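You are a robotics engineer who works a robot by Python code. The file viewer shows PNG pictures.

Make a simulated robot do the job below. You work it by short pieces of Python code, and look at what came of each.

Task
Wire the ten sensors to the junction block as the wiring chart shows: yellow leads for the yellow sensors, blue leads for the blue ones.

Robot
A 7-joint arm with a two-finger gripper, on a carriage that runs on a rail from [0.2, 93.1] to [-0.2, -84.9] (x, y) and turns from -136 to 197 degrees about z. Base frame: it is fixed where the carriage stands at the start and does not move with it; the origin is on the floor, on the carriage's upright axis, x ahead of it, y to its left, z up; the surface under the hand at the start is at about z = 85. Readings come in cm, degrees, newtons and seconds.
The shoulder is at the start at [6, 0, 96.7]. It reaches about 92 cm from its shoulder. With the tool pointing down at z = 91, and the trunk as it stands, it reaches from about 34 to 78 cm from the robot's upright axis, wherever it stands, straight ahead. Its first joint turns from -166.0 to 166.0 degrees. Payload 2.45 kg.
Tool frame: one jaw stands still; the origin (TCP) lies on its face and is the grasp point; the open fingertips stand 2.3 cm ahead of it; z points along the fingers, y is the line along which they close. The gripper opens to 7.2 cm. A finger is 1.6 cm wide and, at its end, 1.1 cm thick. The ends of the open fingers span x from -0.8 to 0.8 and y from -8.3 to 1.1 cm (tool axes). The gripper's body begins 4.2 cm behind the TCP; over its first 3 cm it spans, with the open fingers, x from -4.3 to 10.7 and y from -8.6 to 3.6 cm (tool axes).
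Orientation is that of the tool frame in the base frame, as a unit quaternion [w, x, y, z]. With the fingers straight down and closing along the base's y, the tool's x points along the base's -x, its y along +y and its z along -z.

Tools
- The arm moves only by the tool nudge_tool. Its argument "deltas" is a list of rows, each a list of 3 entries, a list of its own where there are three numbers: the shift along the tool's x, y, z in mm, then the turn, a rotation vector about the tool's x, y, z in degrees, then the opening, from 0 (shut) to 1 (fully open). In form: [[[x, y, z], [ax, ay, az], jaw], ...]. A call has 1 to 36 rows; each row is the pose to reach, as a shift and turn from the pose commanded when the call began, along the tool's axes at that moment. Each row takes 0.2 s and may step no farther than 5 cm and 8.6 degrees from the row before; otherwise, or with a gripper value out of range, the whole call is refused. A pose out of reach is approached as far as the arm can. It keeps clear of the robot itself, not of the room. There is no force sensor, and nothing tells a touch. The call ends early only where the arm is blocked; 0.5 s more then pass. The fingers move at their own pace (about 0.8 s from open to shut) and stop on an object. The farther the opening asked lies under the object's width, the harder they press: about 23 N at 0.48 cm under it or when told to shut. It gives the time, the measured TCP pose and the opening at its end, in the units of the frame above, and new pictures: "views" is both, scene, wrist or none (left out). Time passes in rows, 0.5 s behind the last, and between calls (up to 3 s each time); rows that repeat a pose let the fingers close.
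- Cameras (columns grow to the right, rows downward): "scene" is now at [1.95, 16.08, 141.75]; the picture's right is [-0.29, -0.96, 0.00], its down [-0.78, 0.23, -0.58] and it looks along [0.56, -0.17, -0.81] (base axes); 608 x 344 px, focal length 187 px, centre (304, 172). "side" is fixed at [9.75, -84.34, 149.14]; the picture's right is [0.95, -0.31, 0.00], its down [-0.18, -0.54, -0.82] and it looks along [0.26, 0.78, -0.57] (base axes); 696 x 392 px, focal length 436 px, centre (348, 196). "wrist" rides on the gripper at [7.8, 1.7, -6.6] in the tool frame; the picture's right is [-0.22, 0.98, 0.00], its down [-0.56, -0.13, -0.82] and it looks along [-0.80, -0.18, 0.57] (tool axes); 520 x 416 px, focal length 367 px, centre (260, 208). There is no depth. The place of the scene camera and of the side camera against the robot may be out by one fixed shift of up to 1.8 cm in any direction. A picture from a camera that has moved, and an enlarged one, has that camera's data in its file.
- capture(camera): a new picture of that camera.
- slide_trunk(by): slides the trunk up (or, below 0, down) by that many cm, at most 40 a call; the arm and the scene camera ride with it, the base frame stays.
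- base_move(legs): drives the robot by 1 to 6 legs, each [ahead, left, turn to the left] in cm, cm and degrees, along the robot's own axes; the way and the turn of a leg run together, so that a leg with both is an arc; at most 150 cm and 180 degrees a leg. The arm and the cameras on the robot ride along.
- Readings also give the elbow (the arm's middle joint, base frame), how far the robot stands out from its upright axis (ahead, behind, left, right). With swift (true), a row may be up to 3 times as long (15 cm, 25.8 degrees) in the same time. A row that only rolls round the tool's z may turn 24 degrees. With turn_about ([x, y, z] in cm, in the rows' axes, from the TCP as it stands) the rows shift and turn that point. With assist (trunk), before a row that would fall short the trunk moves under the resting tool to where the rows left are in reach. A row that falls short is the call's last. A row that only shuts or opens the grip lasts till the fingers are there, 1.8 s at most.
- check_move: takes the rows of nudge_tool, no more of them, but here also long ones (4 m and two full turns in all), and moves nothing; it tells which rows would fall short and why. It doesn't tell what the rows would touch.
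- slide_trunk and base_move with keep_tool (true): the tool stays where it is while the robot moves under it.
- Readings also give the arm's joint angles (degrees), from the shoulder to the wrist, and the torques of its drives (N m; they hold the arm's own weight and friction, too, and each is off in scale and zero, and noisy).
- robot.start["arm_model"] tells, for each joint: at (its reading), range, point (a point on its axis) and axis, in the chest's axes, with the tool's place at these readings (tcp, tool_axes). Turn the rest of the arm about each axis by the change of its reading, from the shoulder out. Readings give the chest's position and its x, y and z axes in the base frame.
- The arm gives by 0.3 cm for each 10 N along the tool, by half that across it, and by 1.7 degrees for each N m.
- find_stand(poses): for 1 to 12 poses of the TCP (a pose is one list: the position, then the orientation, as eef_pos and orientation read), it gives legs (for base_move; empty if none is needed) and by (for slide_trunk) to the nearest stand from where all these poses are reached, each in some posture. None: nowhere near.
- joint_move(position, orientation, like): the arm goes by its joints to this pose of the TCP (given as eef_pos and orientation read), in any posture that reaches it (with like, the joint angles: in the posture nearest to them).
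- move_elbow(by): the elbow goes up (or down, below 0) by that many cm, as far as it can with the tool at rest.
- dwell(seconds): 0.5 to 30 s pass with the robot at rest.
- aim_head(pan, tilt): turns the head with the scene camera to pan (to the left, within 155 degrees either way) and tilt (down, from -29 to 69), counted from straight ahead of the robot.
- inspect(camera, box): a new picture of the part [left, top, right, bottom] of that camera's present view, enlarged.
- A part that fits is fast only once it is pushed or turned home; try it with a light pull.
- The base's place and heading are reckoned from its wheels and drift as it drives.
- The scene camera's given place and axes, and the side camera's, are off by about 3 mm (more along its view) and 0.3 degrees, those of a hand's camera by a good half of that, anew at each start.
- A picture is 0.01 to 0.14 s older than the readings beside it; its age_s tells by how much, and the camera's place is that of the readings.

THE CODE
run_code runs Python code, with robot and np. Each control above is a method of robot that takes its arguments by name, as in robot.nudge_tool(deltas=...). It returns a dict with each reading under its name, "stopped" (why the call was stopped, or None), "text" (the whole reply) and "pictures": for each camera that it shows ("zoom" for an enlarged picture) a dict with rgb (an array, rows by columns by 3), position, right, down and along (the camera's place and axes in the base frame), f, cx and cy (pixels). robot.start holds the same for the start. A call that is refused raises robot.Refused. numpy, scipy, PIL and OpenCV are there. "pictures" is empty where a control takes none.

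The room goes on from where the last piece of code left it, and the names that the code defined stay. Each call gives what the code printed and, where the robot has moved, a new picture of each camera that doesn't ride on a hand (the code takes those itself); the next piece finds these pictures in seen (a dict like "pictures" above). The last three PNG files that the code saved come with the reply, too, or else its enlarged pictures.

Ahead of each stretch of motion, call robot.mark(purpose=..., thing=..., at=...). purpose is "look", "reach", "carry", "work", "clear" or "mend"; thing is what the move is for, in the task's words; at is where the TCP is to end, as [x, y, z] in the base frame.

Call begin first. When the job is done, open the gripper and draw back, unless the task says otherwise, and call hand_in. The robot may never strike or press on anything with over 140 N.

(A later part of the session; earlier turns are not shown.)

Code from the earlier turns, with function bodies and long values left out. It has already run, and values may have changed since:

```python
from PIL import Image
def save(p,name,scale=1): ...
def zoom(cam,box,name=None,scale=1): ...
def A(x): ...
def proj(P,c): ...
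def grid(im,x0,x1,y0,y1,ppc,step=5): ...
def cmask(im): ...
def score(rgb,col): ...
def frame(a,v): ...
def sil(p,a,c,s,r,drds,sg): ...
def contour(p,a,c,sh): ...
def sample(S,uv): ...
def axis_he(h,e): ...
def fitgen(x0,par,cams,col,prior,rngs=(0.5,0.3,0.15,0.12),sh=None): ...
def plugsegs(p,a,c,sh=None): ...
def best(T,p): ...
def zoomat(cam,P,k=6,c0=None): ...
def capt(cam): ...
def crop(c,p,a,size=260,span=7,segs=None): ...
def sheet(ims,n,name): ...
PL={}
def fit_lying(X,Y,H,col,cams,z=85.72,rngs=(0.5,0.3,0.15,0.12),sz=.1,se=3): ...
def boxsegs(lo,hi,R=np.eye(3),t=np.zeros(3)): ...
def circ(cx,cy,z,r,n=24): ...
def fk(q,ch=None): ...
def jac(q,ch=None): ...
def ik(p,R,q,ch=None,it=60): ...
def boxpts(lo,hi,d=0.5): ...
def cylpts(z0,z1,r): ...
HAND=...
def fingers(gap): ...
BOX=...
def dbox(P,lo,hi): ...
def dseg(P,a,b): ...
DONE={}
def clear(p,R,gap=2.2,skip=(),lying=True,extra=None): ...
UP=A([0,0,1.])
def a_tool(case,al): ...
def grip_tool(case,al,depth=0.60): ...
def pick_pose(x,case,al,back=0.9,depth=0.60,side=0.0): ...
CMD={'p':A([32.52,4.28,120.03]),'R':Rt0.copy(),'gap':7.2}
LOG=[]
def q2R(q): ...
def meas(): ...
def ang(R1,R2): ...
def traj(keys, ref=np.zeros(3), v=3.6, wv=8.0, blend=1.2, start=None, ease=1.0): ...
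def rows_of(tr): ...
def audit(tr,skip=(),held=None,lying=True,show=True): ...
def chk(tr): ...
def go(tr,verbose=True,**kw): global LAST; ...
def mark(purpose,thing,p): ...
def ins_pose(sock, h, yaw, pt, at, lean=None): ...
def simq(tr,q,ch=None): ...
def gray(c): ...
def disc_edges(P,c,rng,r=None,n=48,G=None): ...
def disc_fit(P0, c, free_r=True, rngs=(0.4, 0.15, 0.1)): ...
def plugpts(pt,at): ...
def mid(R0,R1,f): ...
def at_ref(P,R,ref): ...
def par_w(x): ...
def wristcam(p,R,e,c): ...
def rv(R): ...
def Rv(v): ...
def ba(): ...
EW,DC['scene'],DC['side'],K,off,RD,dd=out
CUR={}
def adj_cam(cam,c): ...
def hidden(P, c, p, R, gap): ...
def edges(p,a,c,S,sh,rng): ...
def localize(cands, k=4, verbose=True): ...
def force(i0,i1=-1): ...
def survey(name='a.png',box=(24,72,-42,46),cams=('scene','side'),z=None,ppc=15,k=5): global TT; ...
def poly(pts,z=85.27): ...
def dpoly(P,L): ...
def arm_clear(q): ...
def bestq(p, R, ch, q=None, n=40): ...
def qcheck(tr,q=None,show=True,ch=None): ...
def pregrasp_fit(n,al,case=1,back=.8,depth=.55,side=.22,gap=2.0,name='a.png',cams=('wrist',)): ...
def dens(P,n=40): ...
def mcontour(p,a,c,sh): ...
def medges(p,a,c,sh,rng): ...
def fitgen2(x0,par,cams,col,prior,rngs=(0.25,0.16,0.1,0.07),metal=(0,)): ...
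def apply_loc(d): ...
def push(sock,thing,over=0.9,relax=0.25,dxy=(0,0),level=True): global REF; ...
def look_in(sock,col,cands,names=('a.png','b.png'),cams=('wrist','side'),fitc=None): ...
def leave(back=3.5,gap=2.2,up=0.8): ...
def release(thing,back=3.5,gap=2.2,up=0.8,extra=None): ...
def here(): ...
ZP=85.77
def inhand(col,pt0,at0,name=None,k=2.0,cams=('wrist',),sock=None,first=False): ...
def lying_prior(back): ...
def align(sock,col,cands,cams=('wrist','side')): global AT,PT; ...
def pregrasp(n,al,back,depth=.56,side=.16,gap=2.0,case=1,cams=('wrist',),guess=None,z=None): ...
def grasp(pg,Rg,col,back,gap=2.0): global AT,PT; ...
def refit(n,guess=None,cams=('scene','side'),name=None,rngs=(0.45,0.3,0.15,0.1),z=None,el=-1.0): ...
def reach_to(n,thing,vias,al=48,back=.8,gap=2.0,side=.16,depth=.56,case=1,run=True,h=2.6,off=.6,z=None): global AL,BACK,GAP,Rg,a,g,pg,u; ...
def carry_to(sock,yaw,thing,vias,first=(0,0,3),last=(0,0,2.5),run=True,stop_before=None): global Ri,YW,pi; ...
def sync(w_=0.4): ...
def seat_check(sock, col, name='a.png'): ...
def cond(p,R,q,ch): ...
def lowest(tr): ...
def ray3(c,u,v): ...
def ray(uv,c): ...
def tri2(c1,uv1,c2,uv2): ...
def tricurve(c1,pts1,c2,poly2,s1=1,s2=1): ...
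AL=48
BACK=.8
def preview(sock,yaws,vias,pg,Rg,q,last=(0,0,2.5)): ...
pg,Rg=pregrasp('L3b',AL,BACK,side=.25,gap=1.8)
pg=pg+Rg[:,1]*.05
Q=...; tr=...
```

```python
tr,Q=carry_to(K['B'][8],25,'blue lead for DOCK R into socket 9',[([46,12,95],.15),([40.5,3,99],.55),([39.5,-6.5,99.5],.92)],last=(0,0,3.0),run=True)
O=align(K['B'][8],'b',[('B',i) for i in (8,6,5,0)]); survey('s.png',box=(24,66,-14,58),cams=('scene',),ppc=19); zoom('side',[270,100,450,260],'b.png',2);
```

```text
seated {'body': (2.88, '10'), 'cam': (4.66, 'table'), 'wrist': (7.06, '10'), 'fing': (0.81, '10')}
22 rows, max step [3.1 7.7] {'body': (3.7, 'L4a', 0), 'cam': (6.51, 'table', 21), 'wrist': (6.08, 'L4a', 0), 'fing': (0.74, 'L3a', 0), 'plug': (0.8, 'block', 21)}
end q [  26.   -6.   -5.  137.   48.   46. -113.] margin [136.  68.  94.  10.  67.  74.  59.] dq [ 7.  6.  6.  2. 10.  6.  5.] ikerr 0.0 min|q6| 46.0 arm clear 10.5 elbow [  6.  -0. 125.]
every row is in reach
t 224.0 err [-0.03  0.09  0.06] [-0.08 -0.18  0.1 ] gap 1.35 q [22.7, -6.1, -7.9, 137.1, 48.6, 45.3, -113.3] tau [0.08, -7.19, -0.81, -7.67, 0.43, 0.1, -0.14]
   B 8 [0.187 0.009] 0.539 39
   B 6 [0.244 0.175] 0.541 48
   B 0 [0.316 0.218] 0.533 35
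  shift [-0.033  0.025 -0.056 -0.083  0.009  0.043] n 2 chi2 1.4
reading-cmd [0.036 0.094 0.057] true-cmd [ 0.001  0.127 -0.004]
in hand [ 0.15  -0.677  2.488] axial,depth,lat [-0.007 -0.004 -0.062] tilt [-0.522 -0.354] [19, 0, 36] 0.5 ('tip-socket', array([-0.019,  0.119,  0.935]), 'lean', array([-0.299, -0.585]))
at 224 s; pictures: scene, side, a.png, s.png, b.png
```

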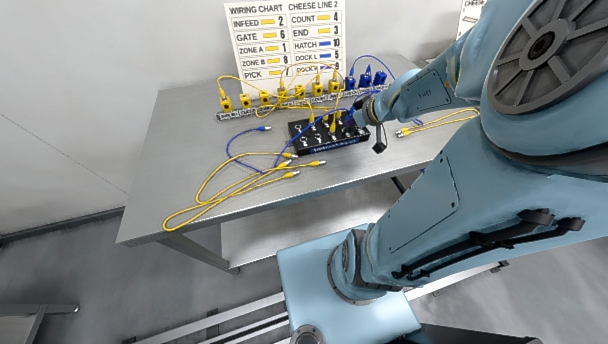

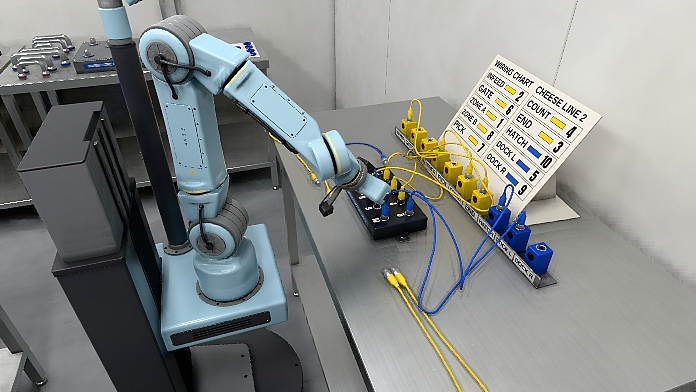

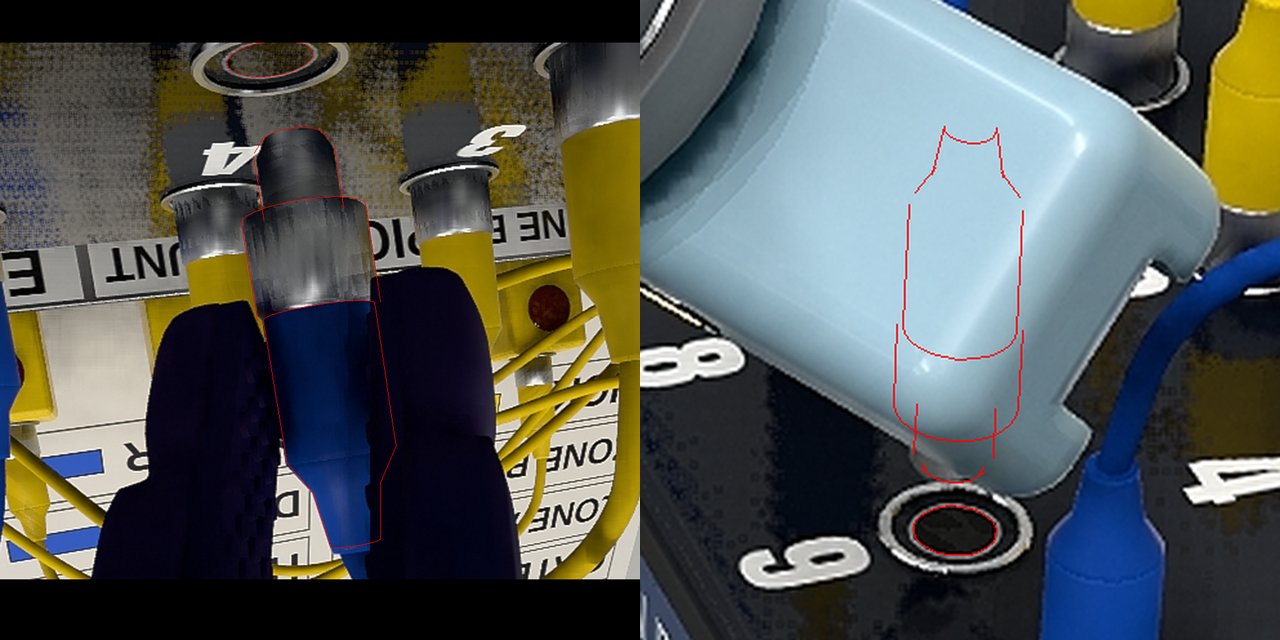

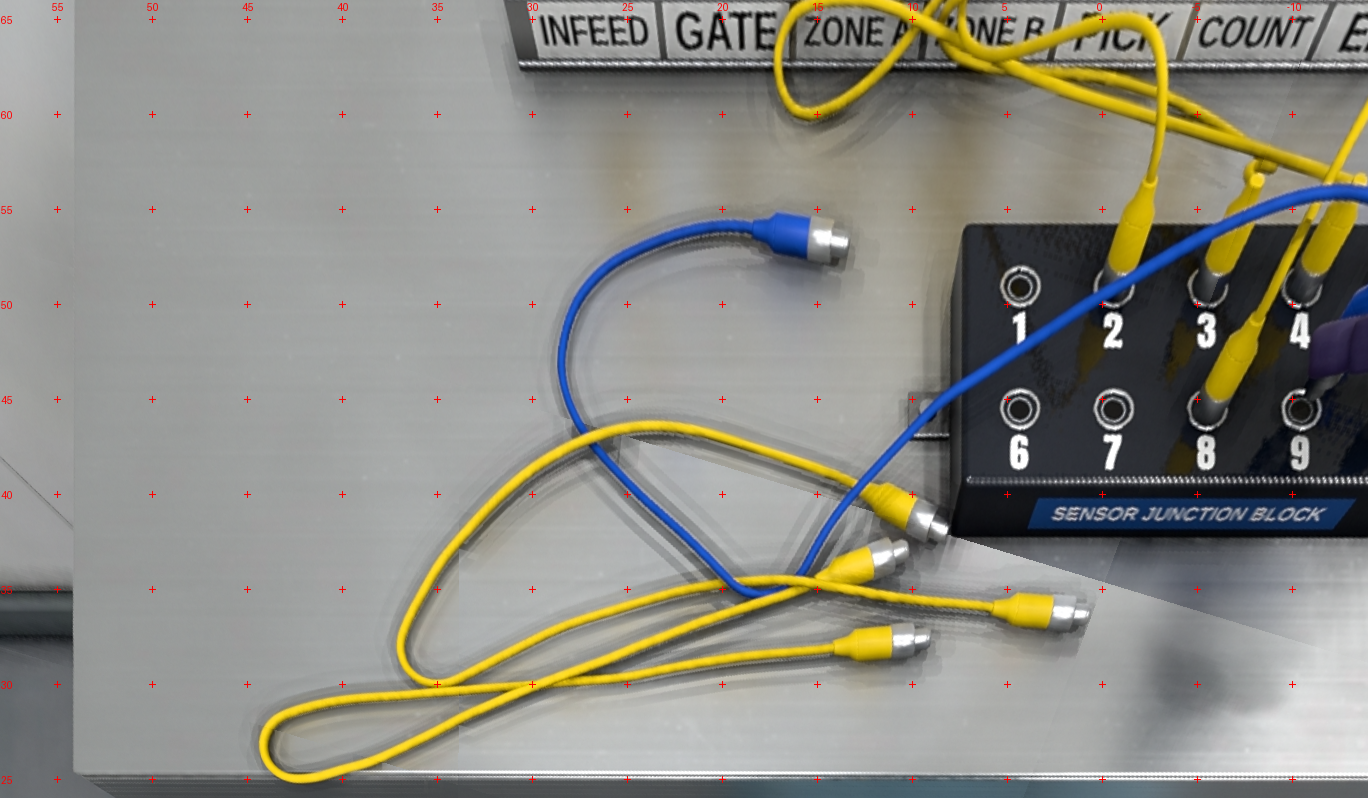

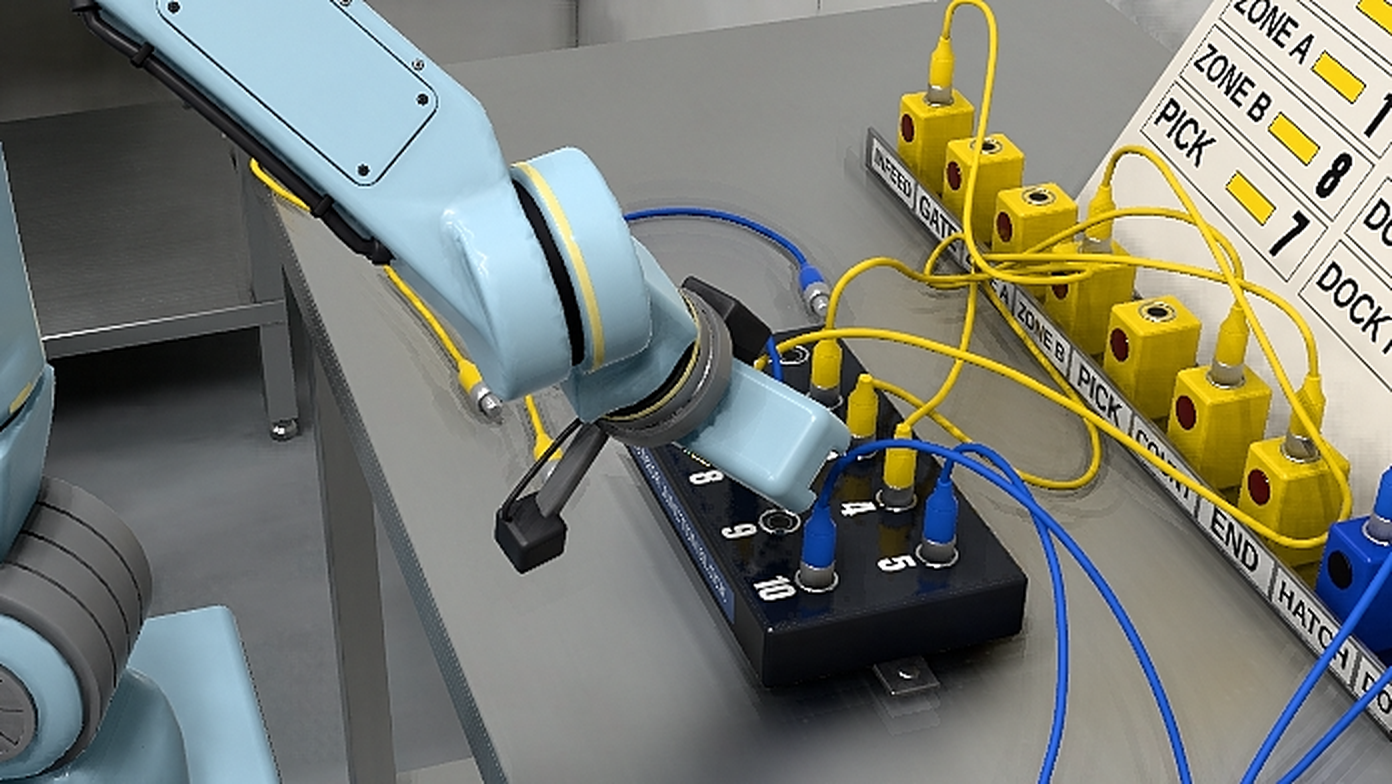

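```python
push(K['B'][8],'blue lead for DOCK R into socket 9',level=False,dxy=(0.04,-0.02)); seat_check(K['B'][8],'b')
survey('s.png',box=(24,58,-4,46),cams=('scene',),ppc=28,k=6)
```

```text
seated clearance {'body': (2.88, '10'), 'cam': (4.65, 'table'), 'wrist': (6.97, '10'), 'fing': (0.85, 'block')}
t 226.2 err [-0.02  0.05  0.1 ] [-0.08 -0.66  0.05] gap 1.35 q [22.3, -4.0, -8.6, 139.3, 55.0, 43.3, -119.9] tau [-1.01, -5.72, 0.01, -4.59, -0.38, 0.01, -0.02]
force [ 2.864 -1.591  5.831]
collar above socket (side) 0.0 [0] 0.0 | hand: -0.03
at 226 s; pictures: scene, side, a.png, s.png
```

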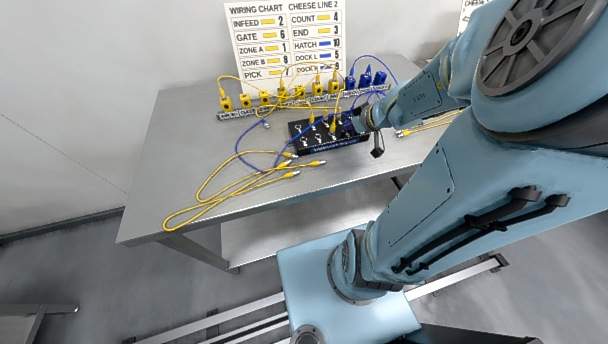

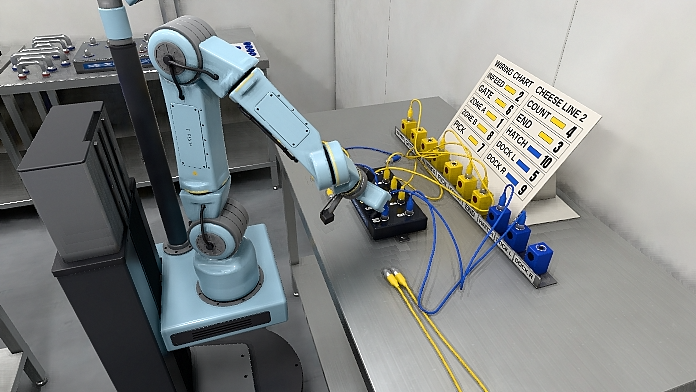

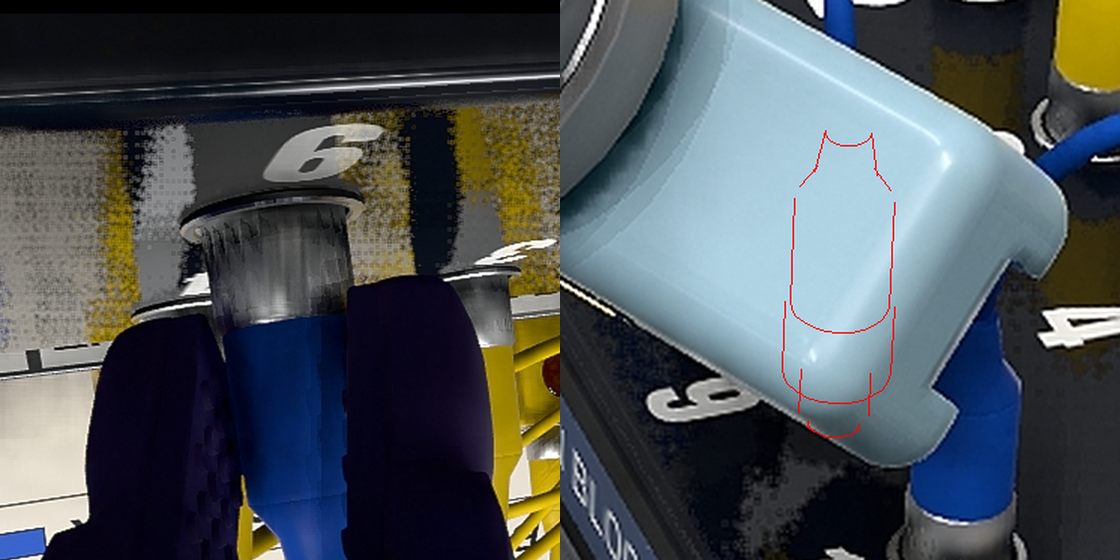

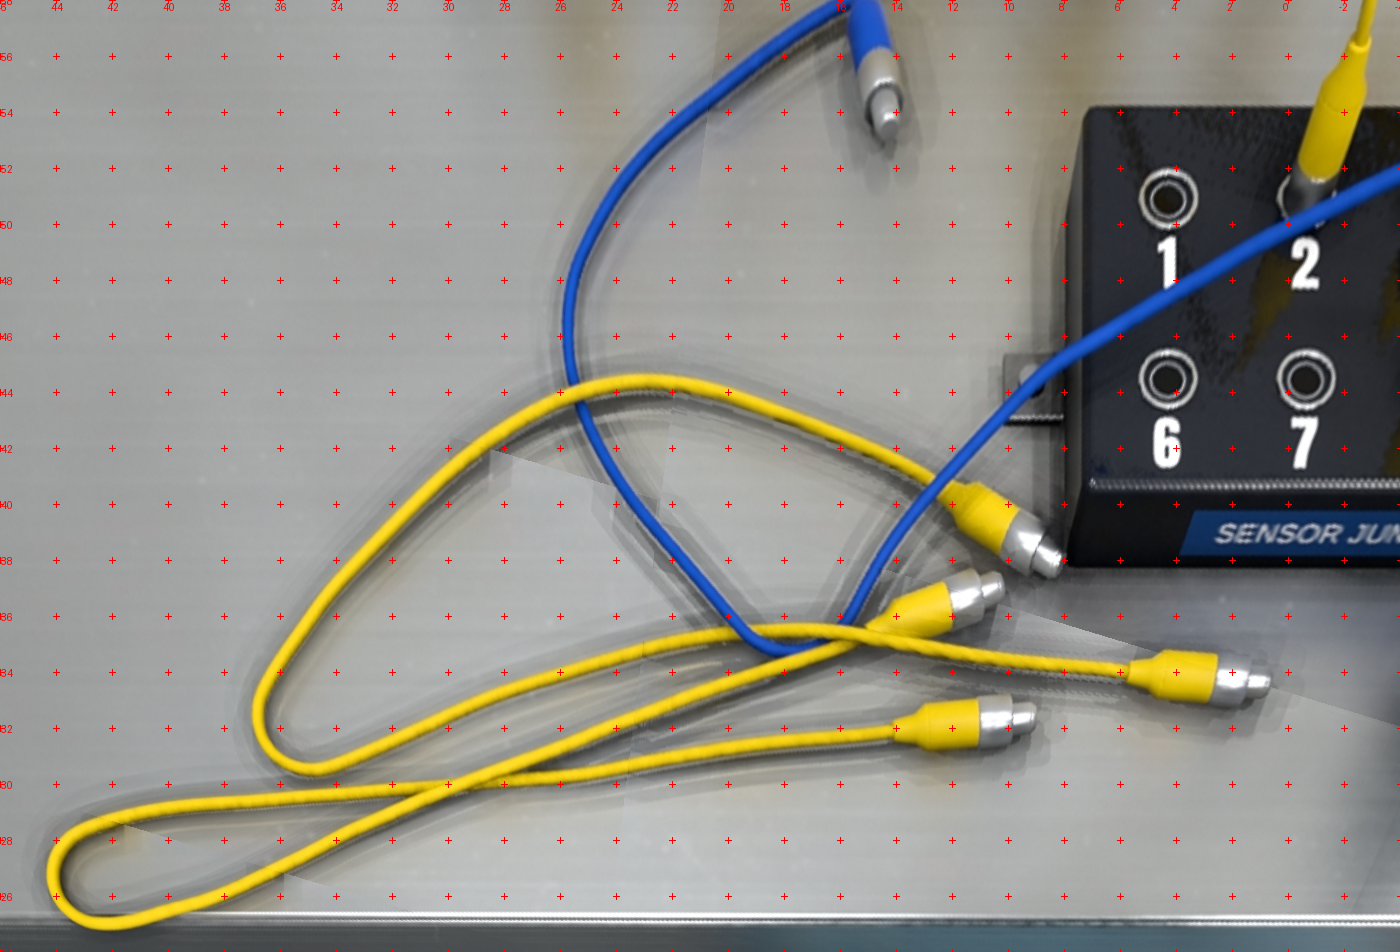

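```python
DONE['9']=K['B'][8]
release('blue lead for DOCK R',back=3.5,up=2.5); here(); sync()
survey('s.png',box=(24,66,-4,46),cams=('scene',),ppc=26,k=6); zoom('side',[270,100,450,260],'b.png',2); save(capt('wrist'),'c.png',2)
```

```text
t 227.8 err [0.06 0.37 0.06] [-0.04 -0.17  0.  ] gap 2.16 q [24.1, -11.0, -9.2, 135.1, 39.1, 51.2, -107.3] tau [-0.15, -4.98, -0.63, -8.52, 0.41, 0.02, -0.14]
at 228 s; pictures: scene, side, s.png, b.png, c.png
```

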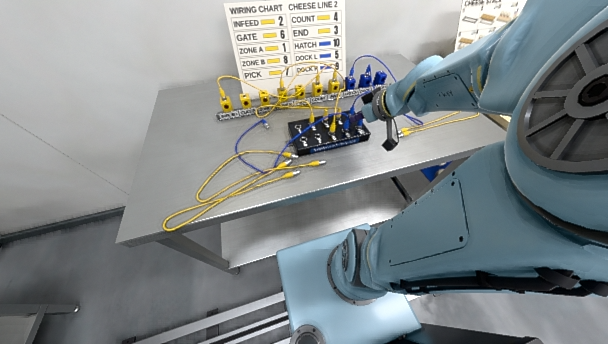

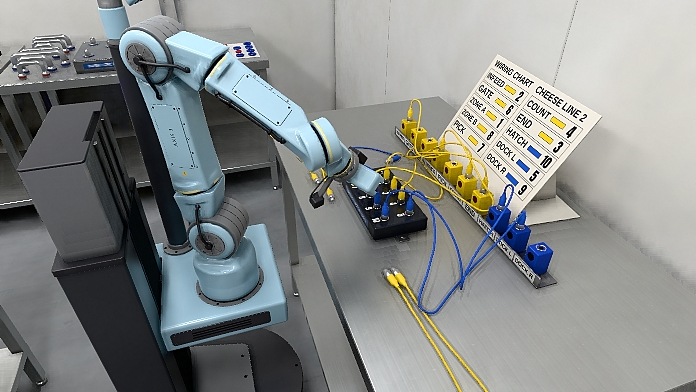

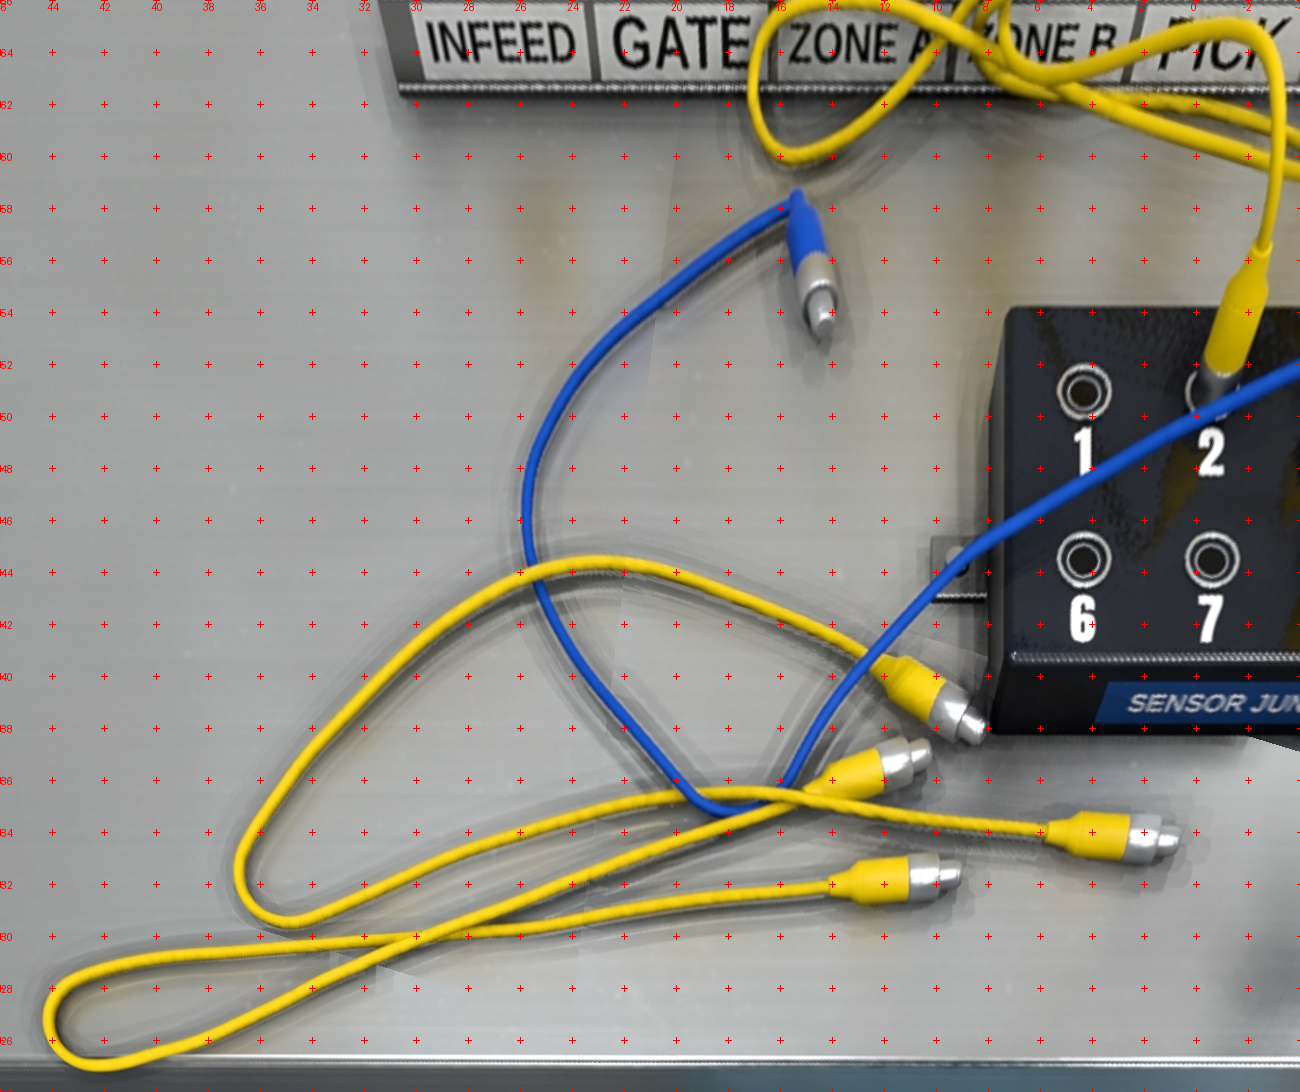

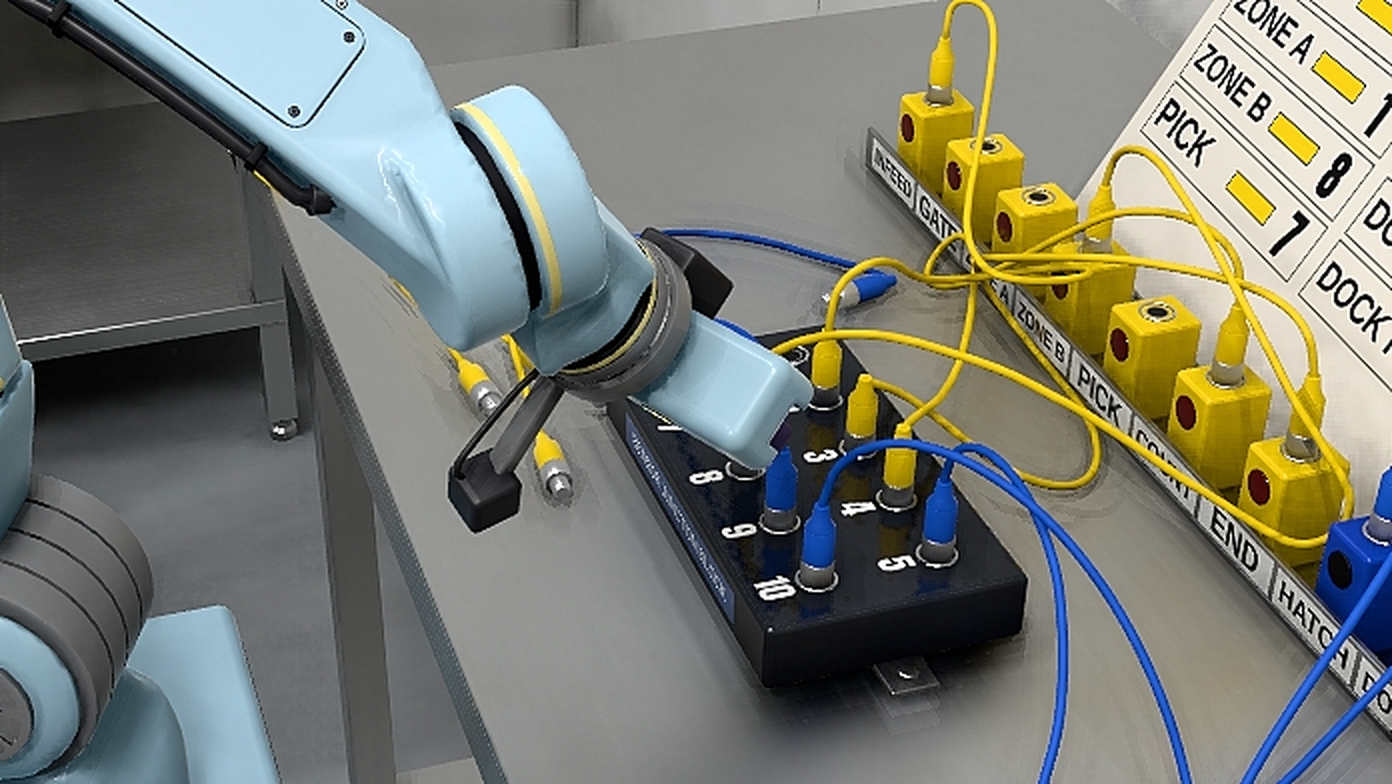

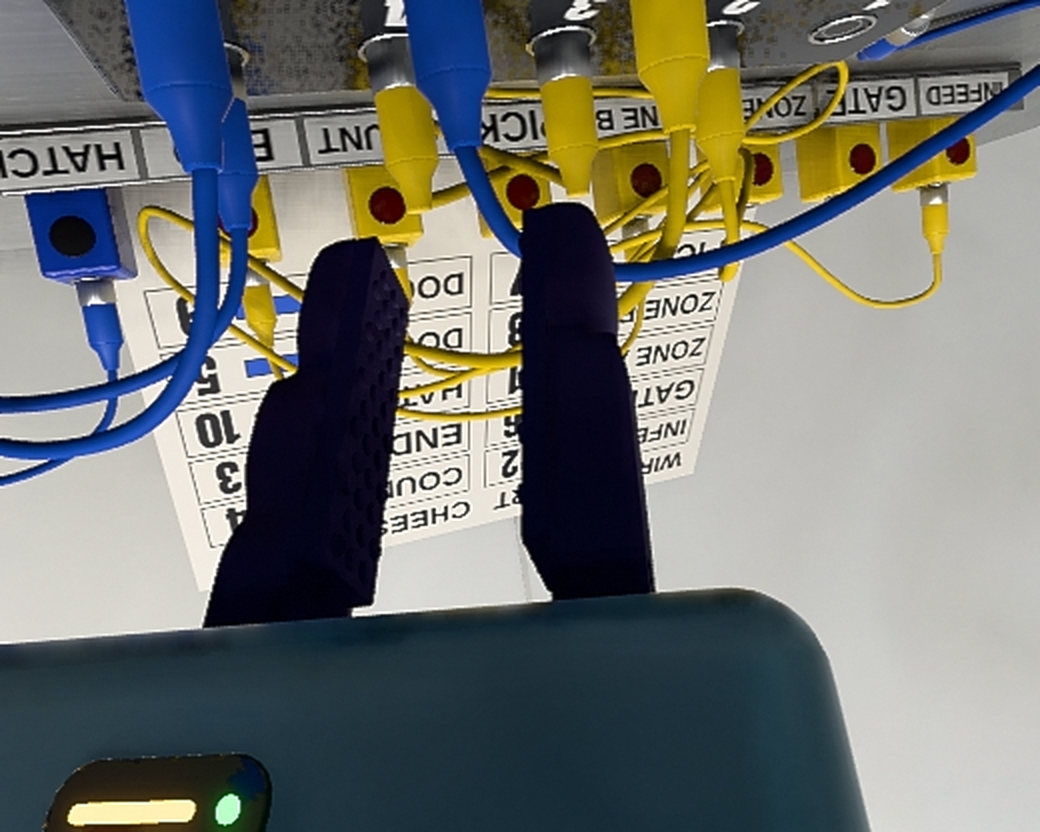

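```python
ims=refit('L4a',(39.0,9.9,-124),cams=('scene',))+refit('L4b',(33.8,2.6,-93),cams=('scene','side'))+refit('L5a',(36.6,12.2,-74),cams=('scene',))+refit('L5b',(32.3,11.1,-86),cams=('scene','side'))+refit('L3a',(55.7,14.7,-166),cams=('scene','side'))
sheet(ims,4,'a.png')
cw=capt('wrist'); cs=capt('scene')
o_pts=[(35.6,16),(38,14.6),(40.5,12.6),(44.3,9),(47.5,4.5),(50,0),(52,-4)]
tricurve(cs,[proj([x,y,ZP],cs) for x,y in o_pts],cw,A([(466,150),(480,200),(515,248),(560,268),(620,271),(700,262),(800,222),(900,165),(970,117),(1038,72),(1200,-50)])/2)
for al in (48,55):
  for bk in (.8,1.1):
    p_,R_=pick_pose(PL['L4a'][0],1,al,back=bk,depth=.56,side=.2); print(al,bk,clear(p_,R_,1.85,skip=('L4a',)))
```

```text
L4a [  38.934    9.891   85.77  -121.6     -1.   ] [52] 0.08 moved [ -0.046  -8.728 -36.834]
L4b [ 33.799   2.753  85.77  -93.691  -1.   ] [52, 40] 0.2 moved [ -0.422 -17.308 -24.337]
L5a [ 36.364  12.245  85.77  -68.79   -1.   ] [41] 0.17 moved [-0.081 -0.561 11.599]
L5b [ 32.231  11.137  85.77  -82.969  -1.   ] [52, 38] 0.24 moved [-0.229 -0.005 -0.09 ]
L3a [  55.384   14.706   85.77  -166.957   -1.   ] [35, 41] 0.25 moved [   3.836   -2.001 -111.498]
[273.398 168.668] []
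[276.46  161.382] []
[281.199 153.829] []
[289.575 142.816] []
[300.293 133.396] [array([41.1,  6.2, 91.8])]
[310.796 125.992] [array([41.6,  2.9, 93.4])]
[319.774 120.198] [array([41.8,  0.2, 94.5])]
48 0.8 {'body': (2.21, 'table'), 'cam': (9.38, 'block'), 'wrist': (5.22, 'table'), 'fing': (-0.29, 'L5a')}
48 1.1 {'body': (2.21, 'table'), 'cam': (9.46, 'block'), 'wrist': (5.22, 'table'), 'fing': (-0.1, 'L5a')}
55 0.8 {'body': (1.28, 'table'), 'cam': (9.79, 'block'), 'wrist': (4.02, 'table'), 'fing': (-0.27, 'L5a')}
55 1.1 {'body': (1.28, 'table'), 'cam': (9.9, 'block'), 'wrist': (4.02, 'table'), 'fing': (-0.08, 'L5a')}
at 228 s; pictures: a.png
```

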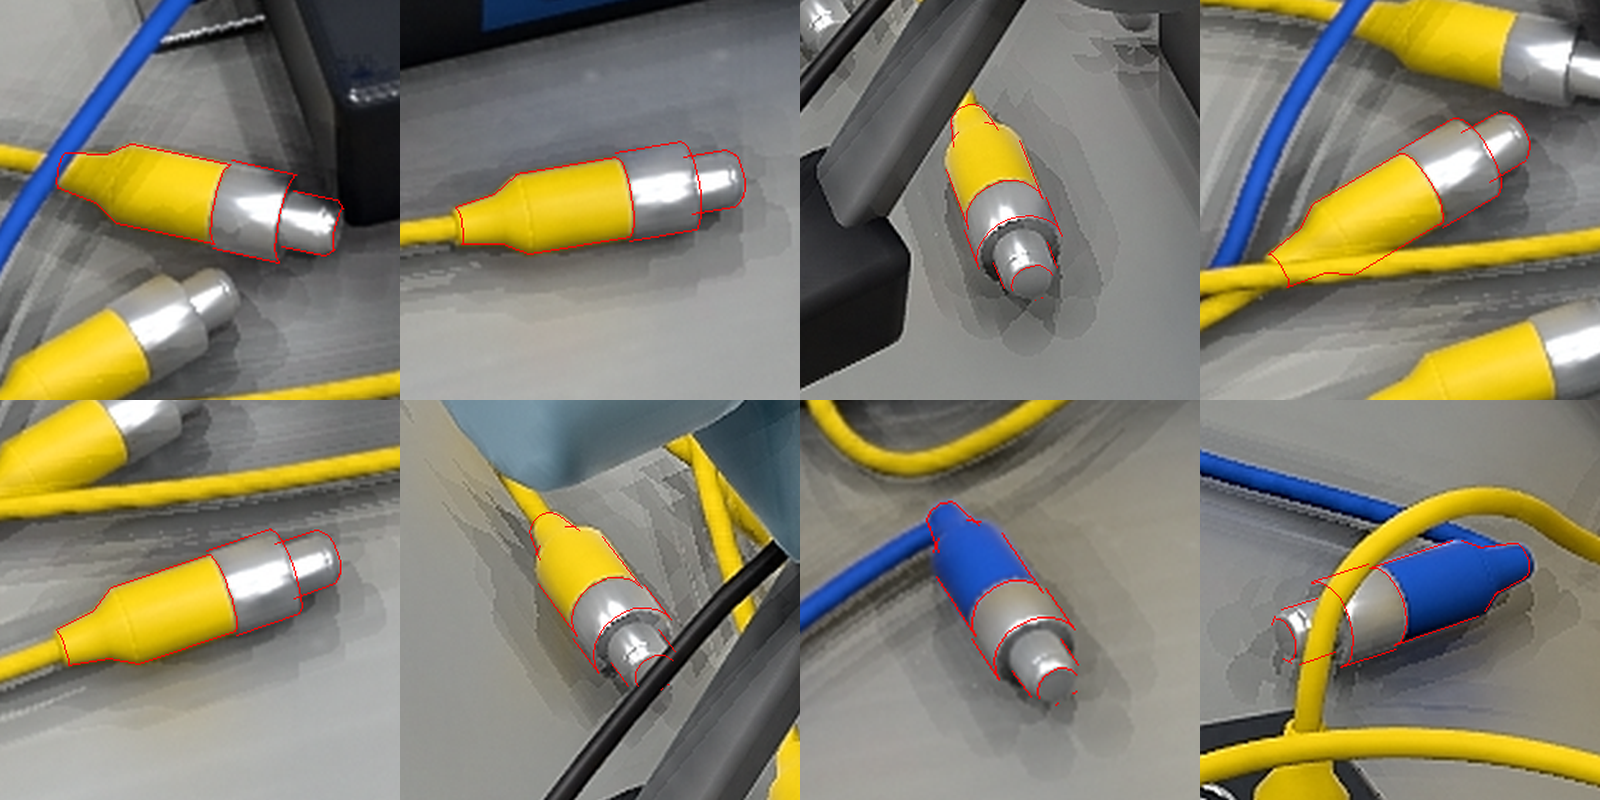

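```python
AL,BACK,GAP=48,1.0,1.85; g,a,u=grip_tool(1,AL,.56)
pg,Rg=pick_pose(PL['L4a'][0],1,AL,back=BACK,depth=.56,side=.18)
print('block',dbox(fingers(GAP)@Rg.T+pg,*BOX['block']).min(), clear(pg,Rg,GAP,skip=('L4a',)))
CAB={'L3':A([[41.7,-8.7,93],[41.8,-6,95.3],[41.8,-3,95.4],[41.8,.2,94.5],[41.6,2.9,93.4],[41.1,6.2,91.8],[40,10,89.5],[38.5,13,87.5],[35.6,16,85.4]])}
def cabclear(tr,cab=None,gap=None):
    out=[]
    for p,R,gp in tr:
        m=(99,'')
        for n,P in {**HAND,'fing':fingers(max(gp,1.4))}.items():
            W_=P@R.T+p
            for k,C in (cab or CAB).items():
                m=min(m,(round(min(dseg(W_,C[i],C[i+1]).min() for i in range(len(C)-1))-.22,1),n+'-'+k))
        out.append(m)
    print(out)
pre=pg-Rg[:,2]*3.2+A([.5,.2,0])
ks=[(at_ref(P,mid(CMD['R'],Rg,f),g),mid(CMD['R'],Rg,f),GAP) for P,f in [([40,-9,101],.05),([46,1,102],.4),([47,15,97],.9)]]
tr=traj(ks+[(pre-Rg[:,2]*2.5+A([.8,.4,0]),Rg,GAP),(pre,Rg,GAP,2.0)],ref=g); audit(tr); Q=qcheck(tr); chk(tr); cabclear(tr+[(pg,Rg,GAP)]); lowest(tr)
```

```text
block 0.9071253131111492 {'body': (2.21, 'table'), 'cam': (9.43, 'block'), 'wrist': (5.22, 'table'), 'fing': (-0.14, 'L5a')}
18 rows, max step [3.3 8. ] {'body': (4.35, 'table', 17), 'cam': (10.28, 'table', 0), 'wrist': (7.37, 'table', 17), 'fing': (1.85, 'L4a', 17)}
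end q [ -8.  30.  33. 102. -71. 126. -52.] margin [139.  71. 114.  13.  85.  25.  66.] dq [ 6.  5.  7.  6. 12. 12. 10.] ikerr 0.01 min|q6| 52.0 arm clear 9.4 elbow [ 29.   5. 118.]
every row is in reach
[(np.float64(2.8), 'fing-L3'), (np.float64(3.9), 'fing-L3'), (np.float64(5.0), 'fing-L3'), (np.float64(4.9), 'fing-L3'), (np.float64(5.0), 'fing-L3'), (np.float64(5.9), 'fing-L3'), (np.float64(6.8), 'fing-L3'), (np.float64(7.2), 'fing-L3'), (np.float64(7.5), 'fing-L3'), (np.float64(8.0), 'fing-L3'), (np.float64(8.6), 'fing-L3'), (np.float64(9.4), 'fing-L3'), (np.float64(9.2), 'fing-L3'), (np.float64(7.0), 'fing-L3'), (np.float64(4.4), 'fing-L3'), (np.float64(2.3), 'fing-L3'), (np.float64(0.9), 'fing-L3'), (np.float64(0.7), 'fing-L3'), (np.float64(-0.0), 'fing-L3')]
0  body[33. -9. 99.] cam[ 26. -14.  95.] wrist[ 30. -13. 101.] fing[38. -8. 95.]
1  body[ 33.  -9. 102.] cam[ 26. -14.  98.] wrist[ 31. -13. 104.] fing[38. -8. 97.]
2  body[ 34.  -8. 104.] cam[ 27. -13. 101.] wrist[ 32. -11. 107.] fing[ 39.  -7. 100.]
3  body[ 36.  -5. 105.] cam[ 31. -10. 103.] wrist[ 34.  -8. 108.] fing[ 40.  -5. 100.]
4  body[ 38.  -3. 106.] cam[ 32.  -6. 105.] wrist[ 36.  -6. 109.] fing[ 42.  -3. 101.]
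5  body[ 39.  -0. 107.] cam[ 34.  -3. 107.] wrist[ 38.  -2. 111.] fing[ 43.  -0. 101.]
6  body[ 41.   3. 107.] cam[ 36.  -1. 108.] wrist[ 40.   3. 111.] fing[ 44.   2. 101.]
7  body[ 45.   8. 107.] cam[ 37.   2. 108.] wrist[ 43.   8. 111.] fing[ 45.   5. 100.]
8  body[ 45.  11. 106.] cam[ 38.   4. 109.] wrist[ 47.  12. 109.] fing[ 45.   7. 100.]
9  body[ 48.  14. 104.] cam[ 39.   7. 109.] wrist[ 49.  14. 108.] fing[45. 10. 99.]
10  body[ 49.  17. 103.] cam[ 40.  10. 109.] wrist[ 49.  18. 106.] fing[45. 12. 98.]
11  body[ 49.  20. 101.] cam[ 41.  13. 108.] wrist[ 50.  20. 104.] fing[45. 14. 97.]
12  body[49. 22. 99.] cam[ 47.  19. 107.] wrist[ 50.  23. 102.] fing[45. 16. 96.]
13  body[47. 22. 95.] cam[ 46.  20. 104.] wrist[49. 23. 99.] fing[43. 16. 93.]
14  body[45. 22. 92.] cam[ 45.  20. 101.] wrist[47. 23. 95.] fing[42. 16. 90.]
15  body[44. 22. 90.] cam[44. 20. 99.] wrist[46. 23. 93.] fing[40. 15. 88.]
16  body[46. 19. 89.] cam[43. 19. 98.] wrist[45. 22. 93.] fing[41. 14. 87.]
17  body[46. 19. 89.] cam[43. 19. 98.] wrist[45. 22. 92.] fing[40. 13. 87.]
at 228 s; pictures: scene, side
```

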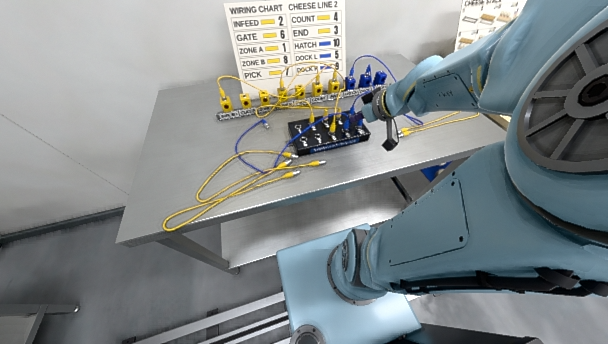

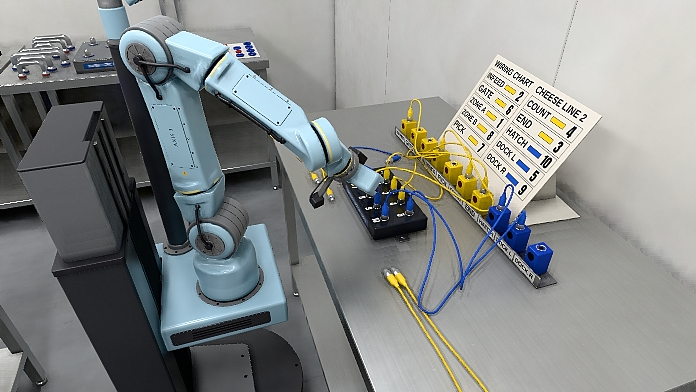

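```python
mark('reach','yellow lead for ZONE A, first plug',pg); go(tr)
pg,Rg=pregrasp('L4a',AL,BACK,side=.18,gap=GAP); save(zoomat('side',[40,12,88],6),'b.png',2)
```

```text
t 231.6 err [ 0.04 -0.08  0.  ] [-0.01 -0.16 -0.04] gap 1.87 q [-8.2, 30.3, 32.6, 102.3, -70.9, 125.6, -51.6] tau [-0.21, -18.69, 1.99, -6.75, -0.22, 0.33, 0.06]
reading-cmd [ 0.053 -0.026 -0.044]
L4a [  39.058   10.006   85.77  -122.943   -1.   ] [38, 30] 0.78 moved [ 0.124  0.115 -1.343]
to go [-1.622 -2.094 -2.097] turn 1.3 {'body': (2.21, 'table'), 'cam': (9.47, 'block'), 'wrist': (5.22, 'table'), 'fing': (0.0, 'L5a')}
at 232 s; pictures: scene, side, a.png, b.png
```

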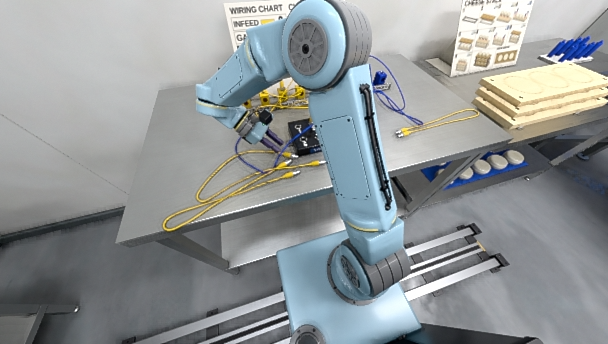

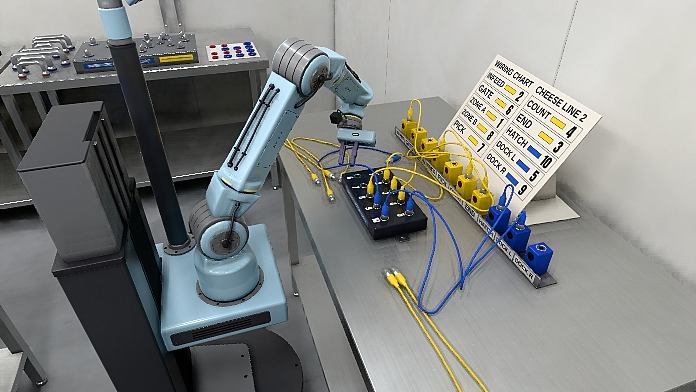

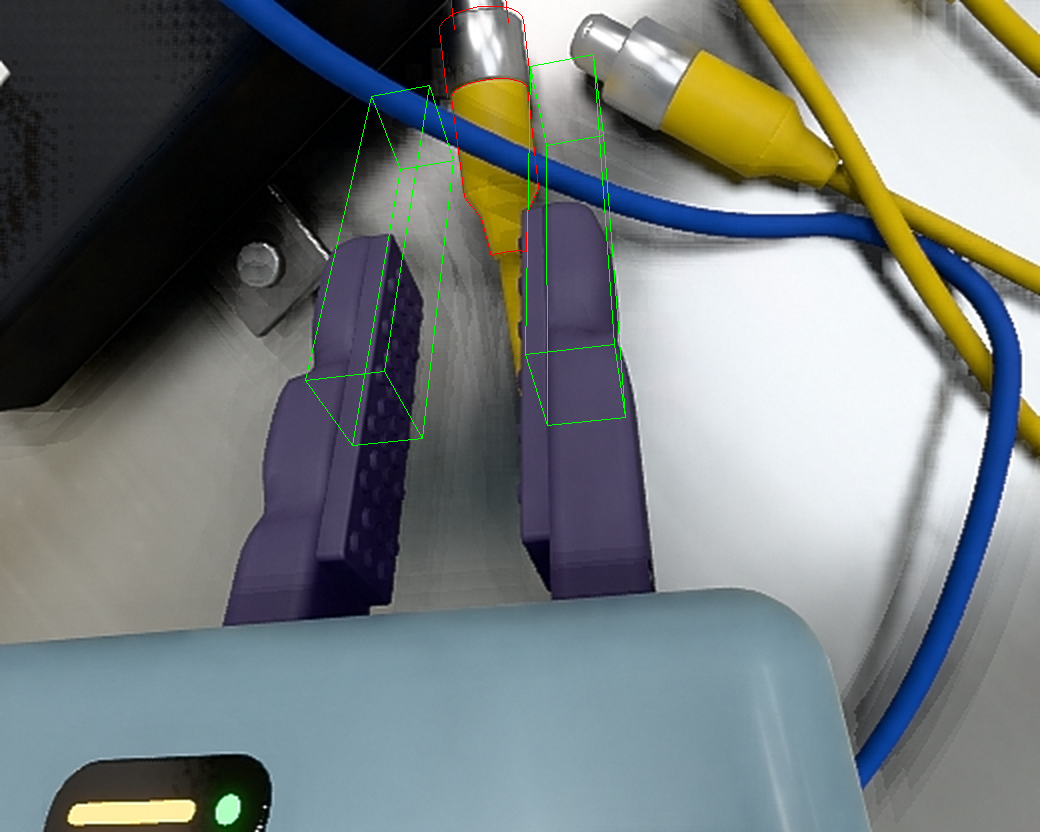

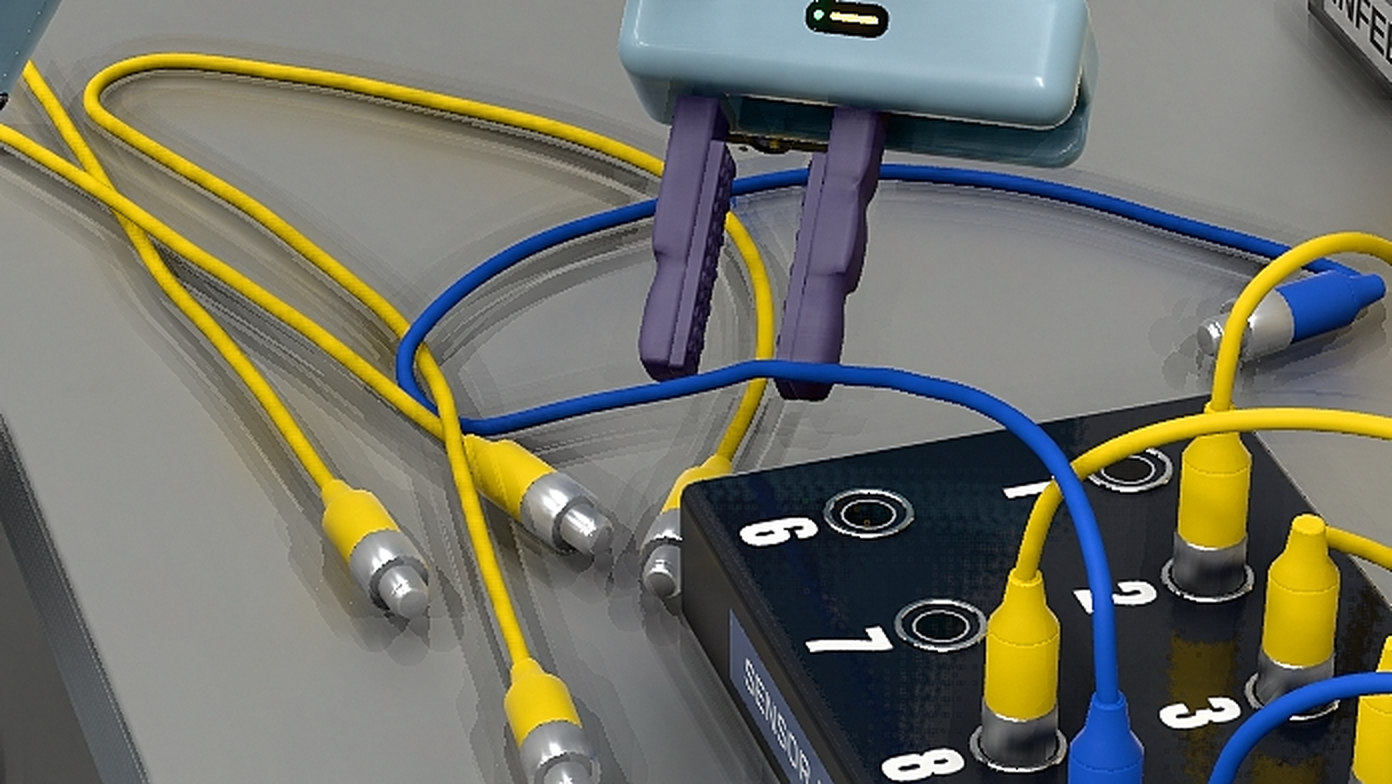

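```python
aw=axis_he(PL['L4a'][0][3],0)
go(traj([(pg-aw*1.7+UP*.55,Rg,GAP,1.2),(pg,Rg,GAP,.8)],blend=.5)+[(pg,Rg,GAP),(pg,Rg,0)]); here(); print('reading-cmd',CUR['p']-CMD['p'])
PT,AT=inhand('y',*lying_prior(BACK),'a.png'); sync(); save(capt('wrist'),'c.png',2)
z1=zoomat('scene',K['S'][2]+A([-3,0,0]),6); z2=zoomat('side',K['S'][2]+A([-3,0,0]),6)
sheet([Image.fromarray(z1['rgb']).resize((1216,688),Image.LANCZOS),Image.fromarray(z2['rgb']).resize((1216,688),Image.LANCZOS)],1,'b.png')
```

```text
t 233.4 err [-0.14  0.04  0.01] [-0.06 -0.09 -0.01] gap 1.37 q [-5.4, 29.5, 33.2, 108.5, -66.5, 117.9, -45.2] tau [-0.26, -17.59, 1.77, -5.89, -0.23, 0.4, 0.09]
reading-cmd [-0.056 -0.029 -0.033]
in hand [ 0.373 -0.68   2.778] axial,depth,lat [ 0.187  0.052 -0.065] tilt [-0.412 -0.207] [31, 36] 0.45
at 234 s; pictures: scene, side, a.png, c.png, b.png
```

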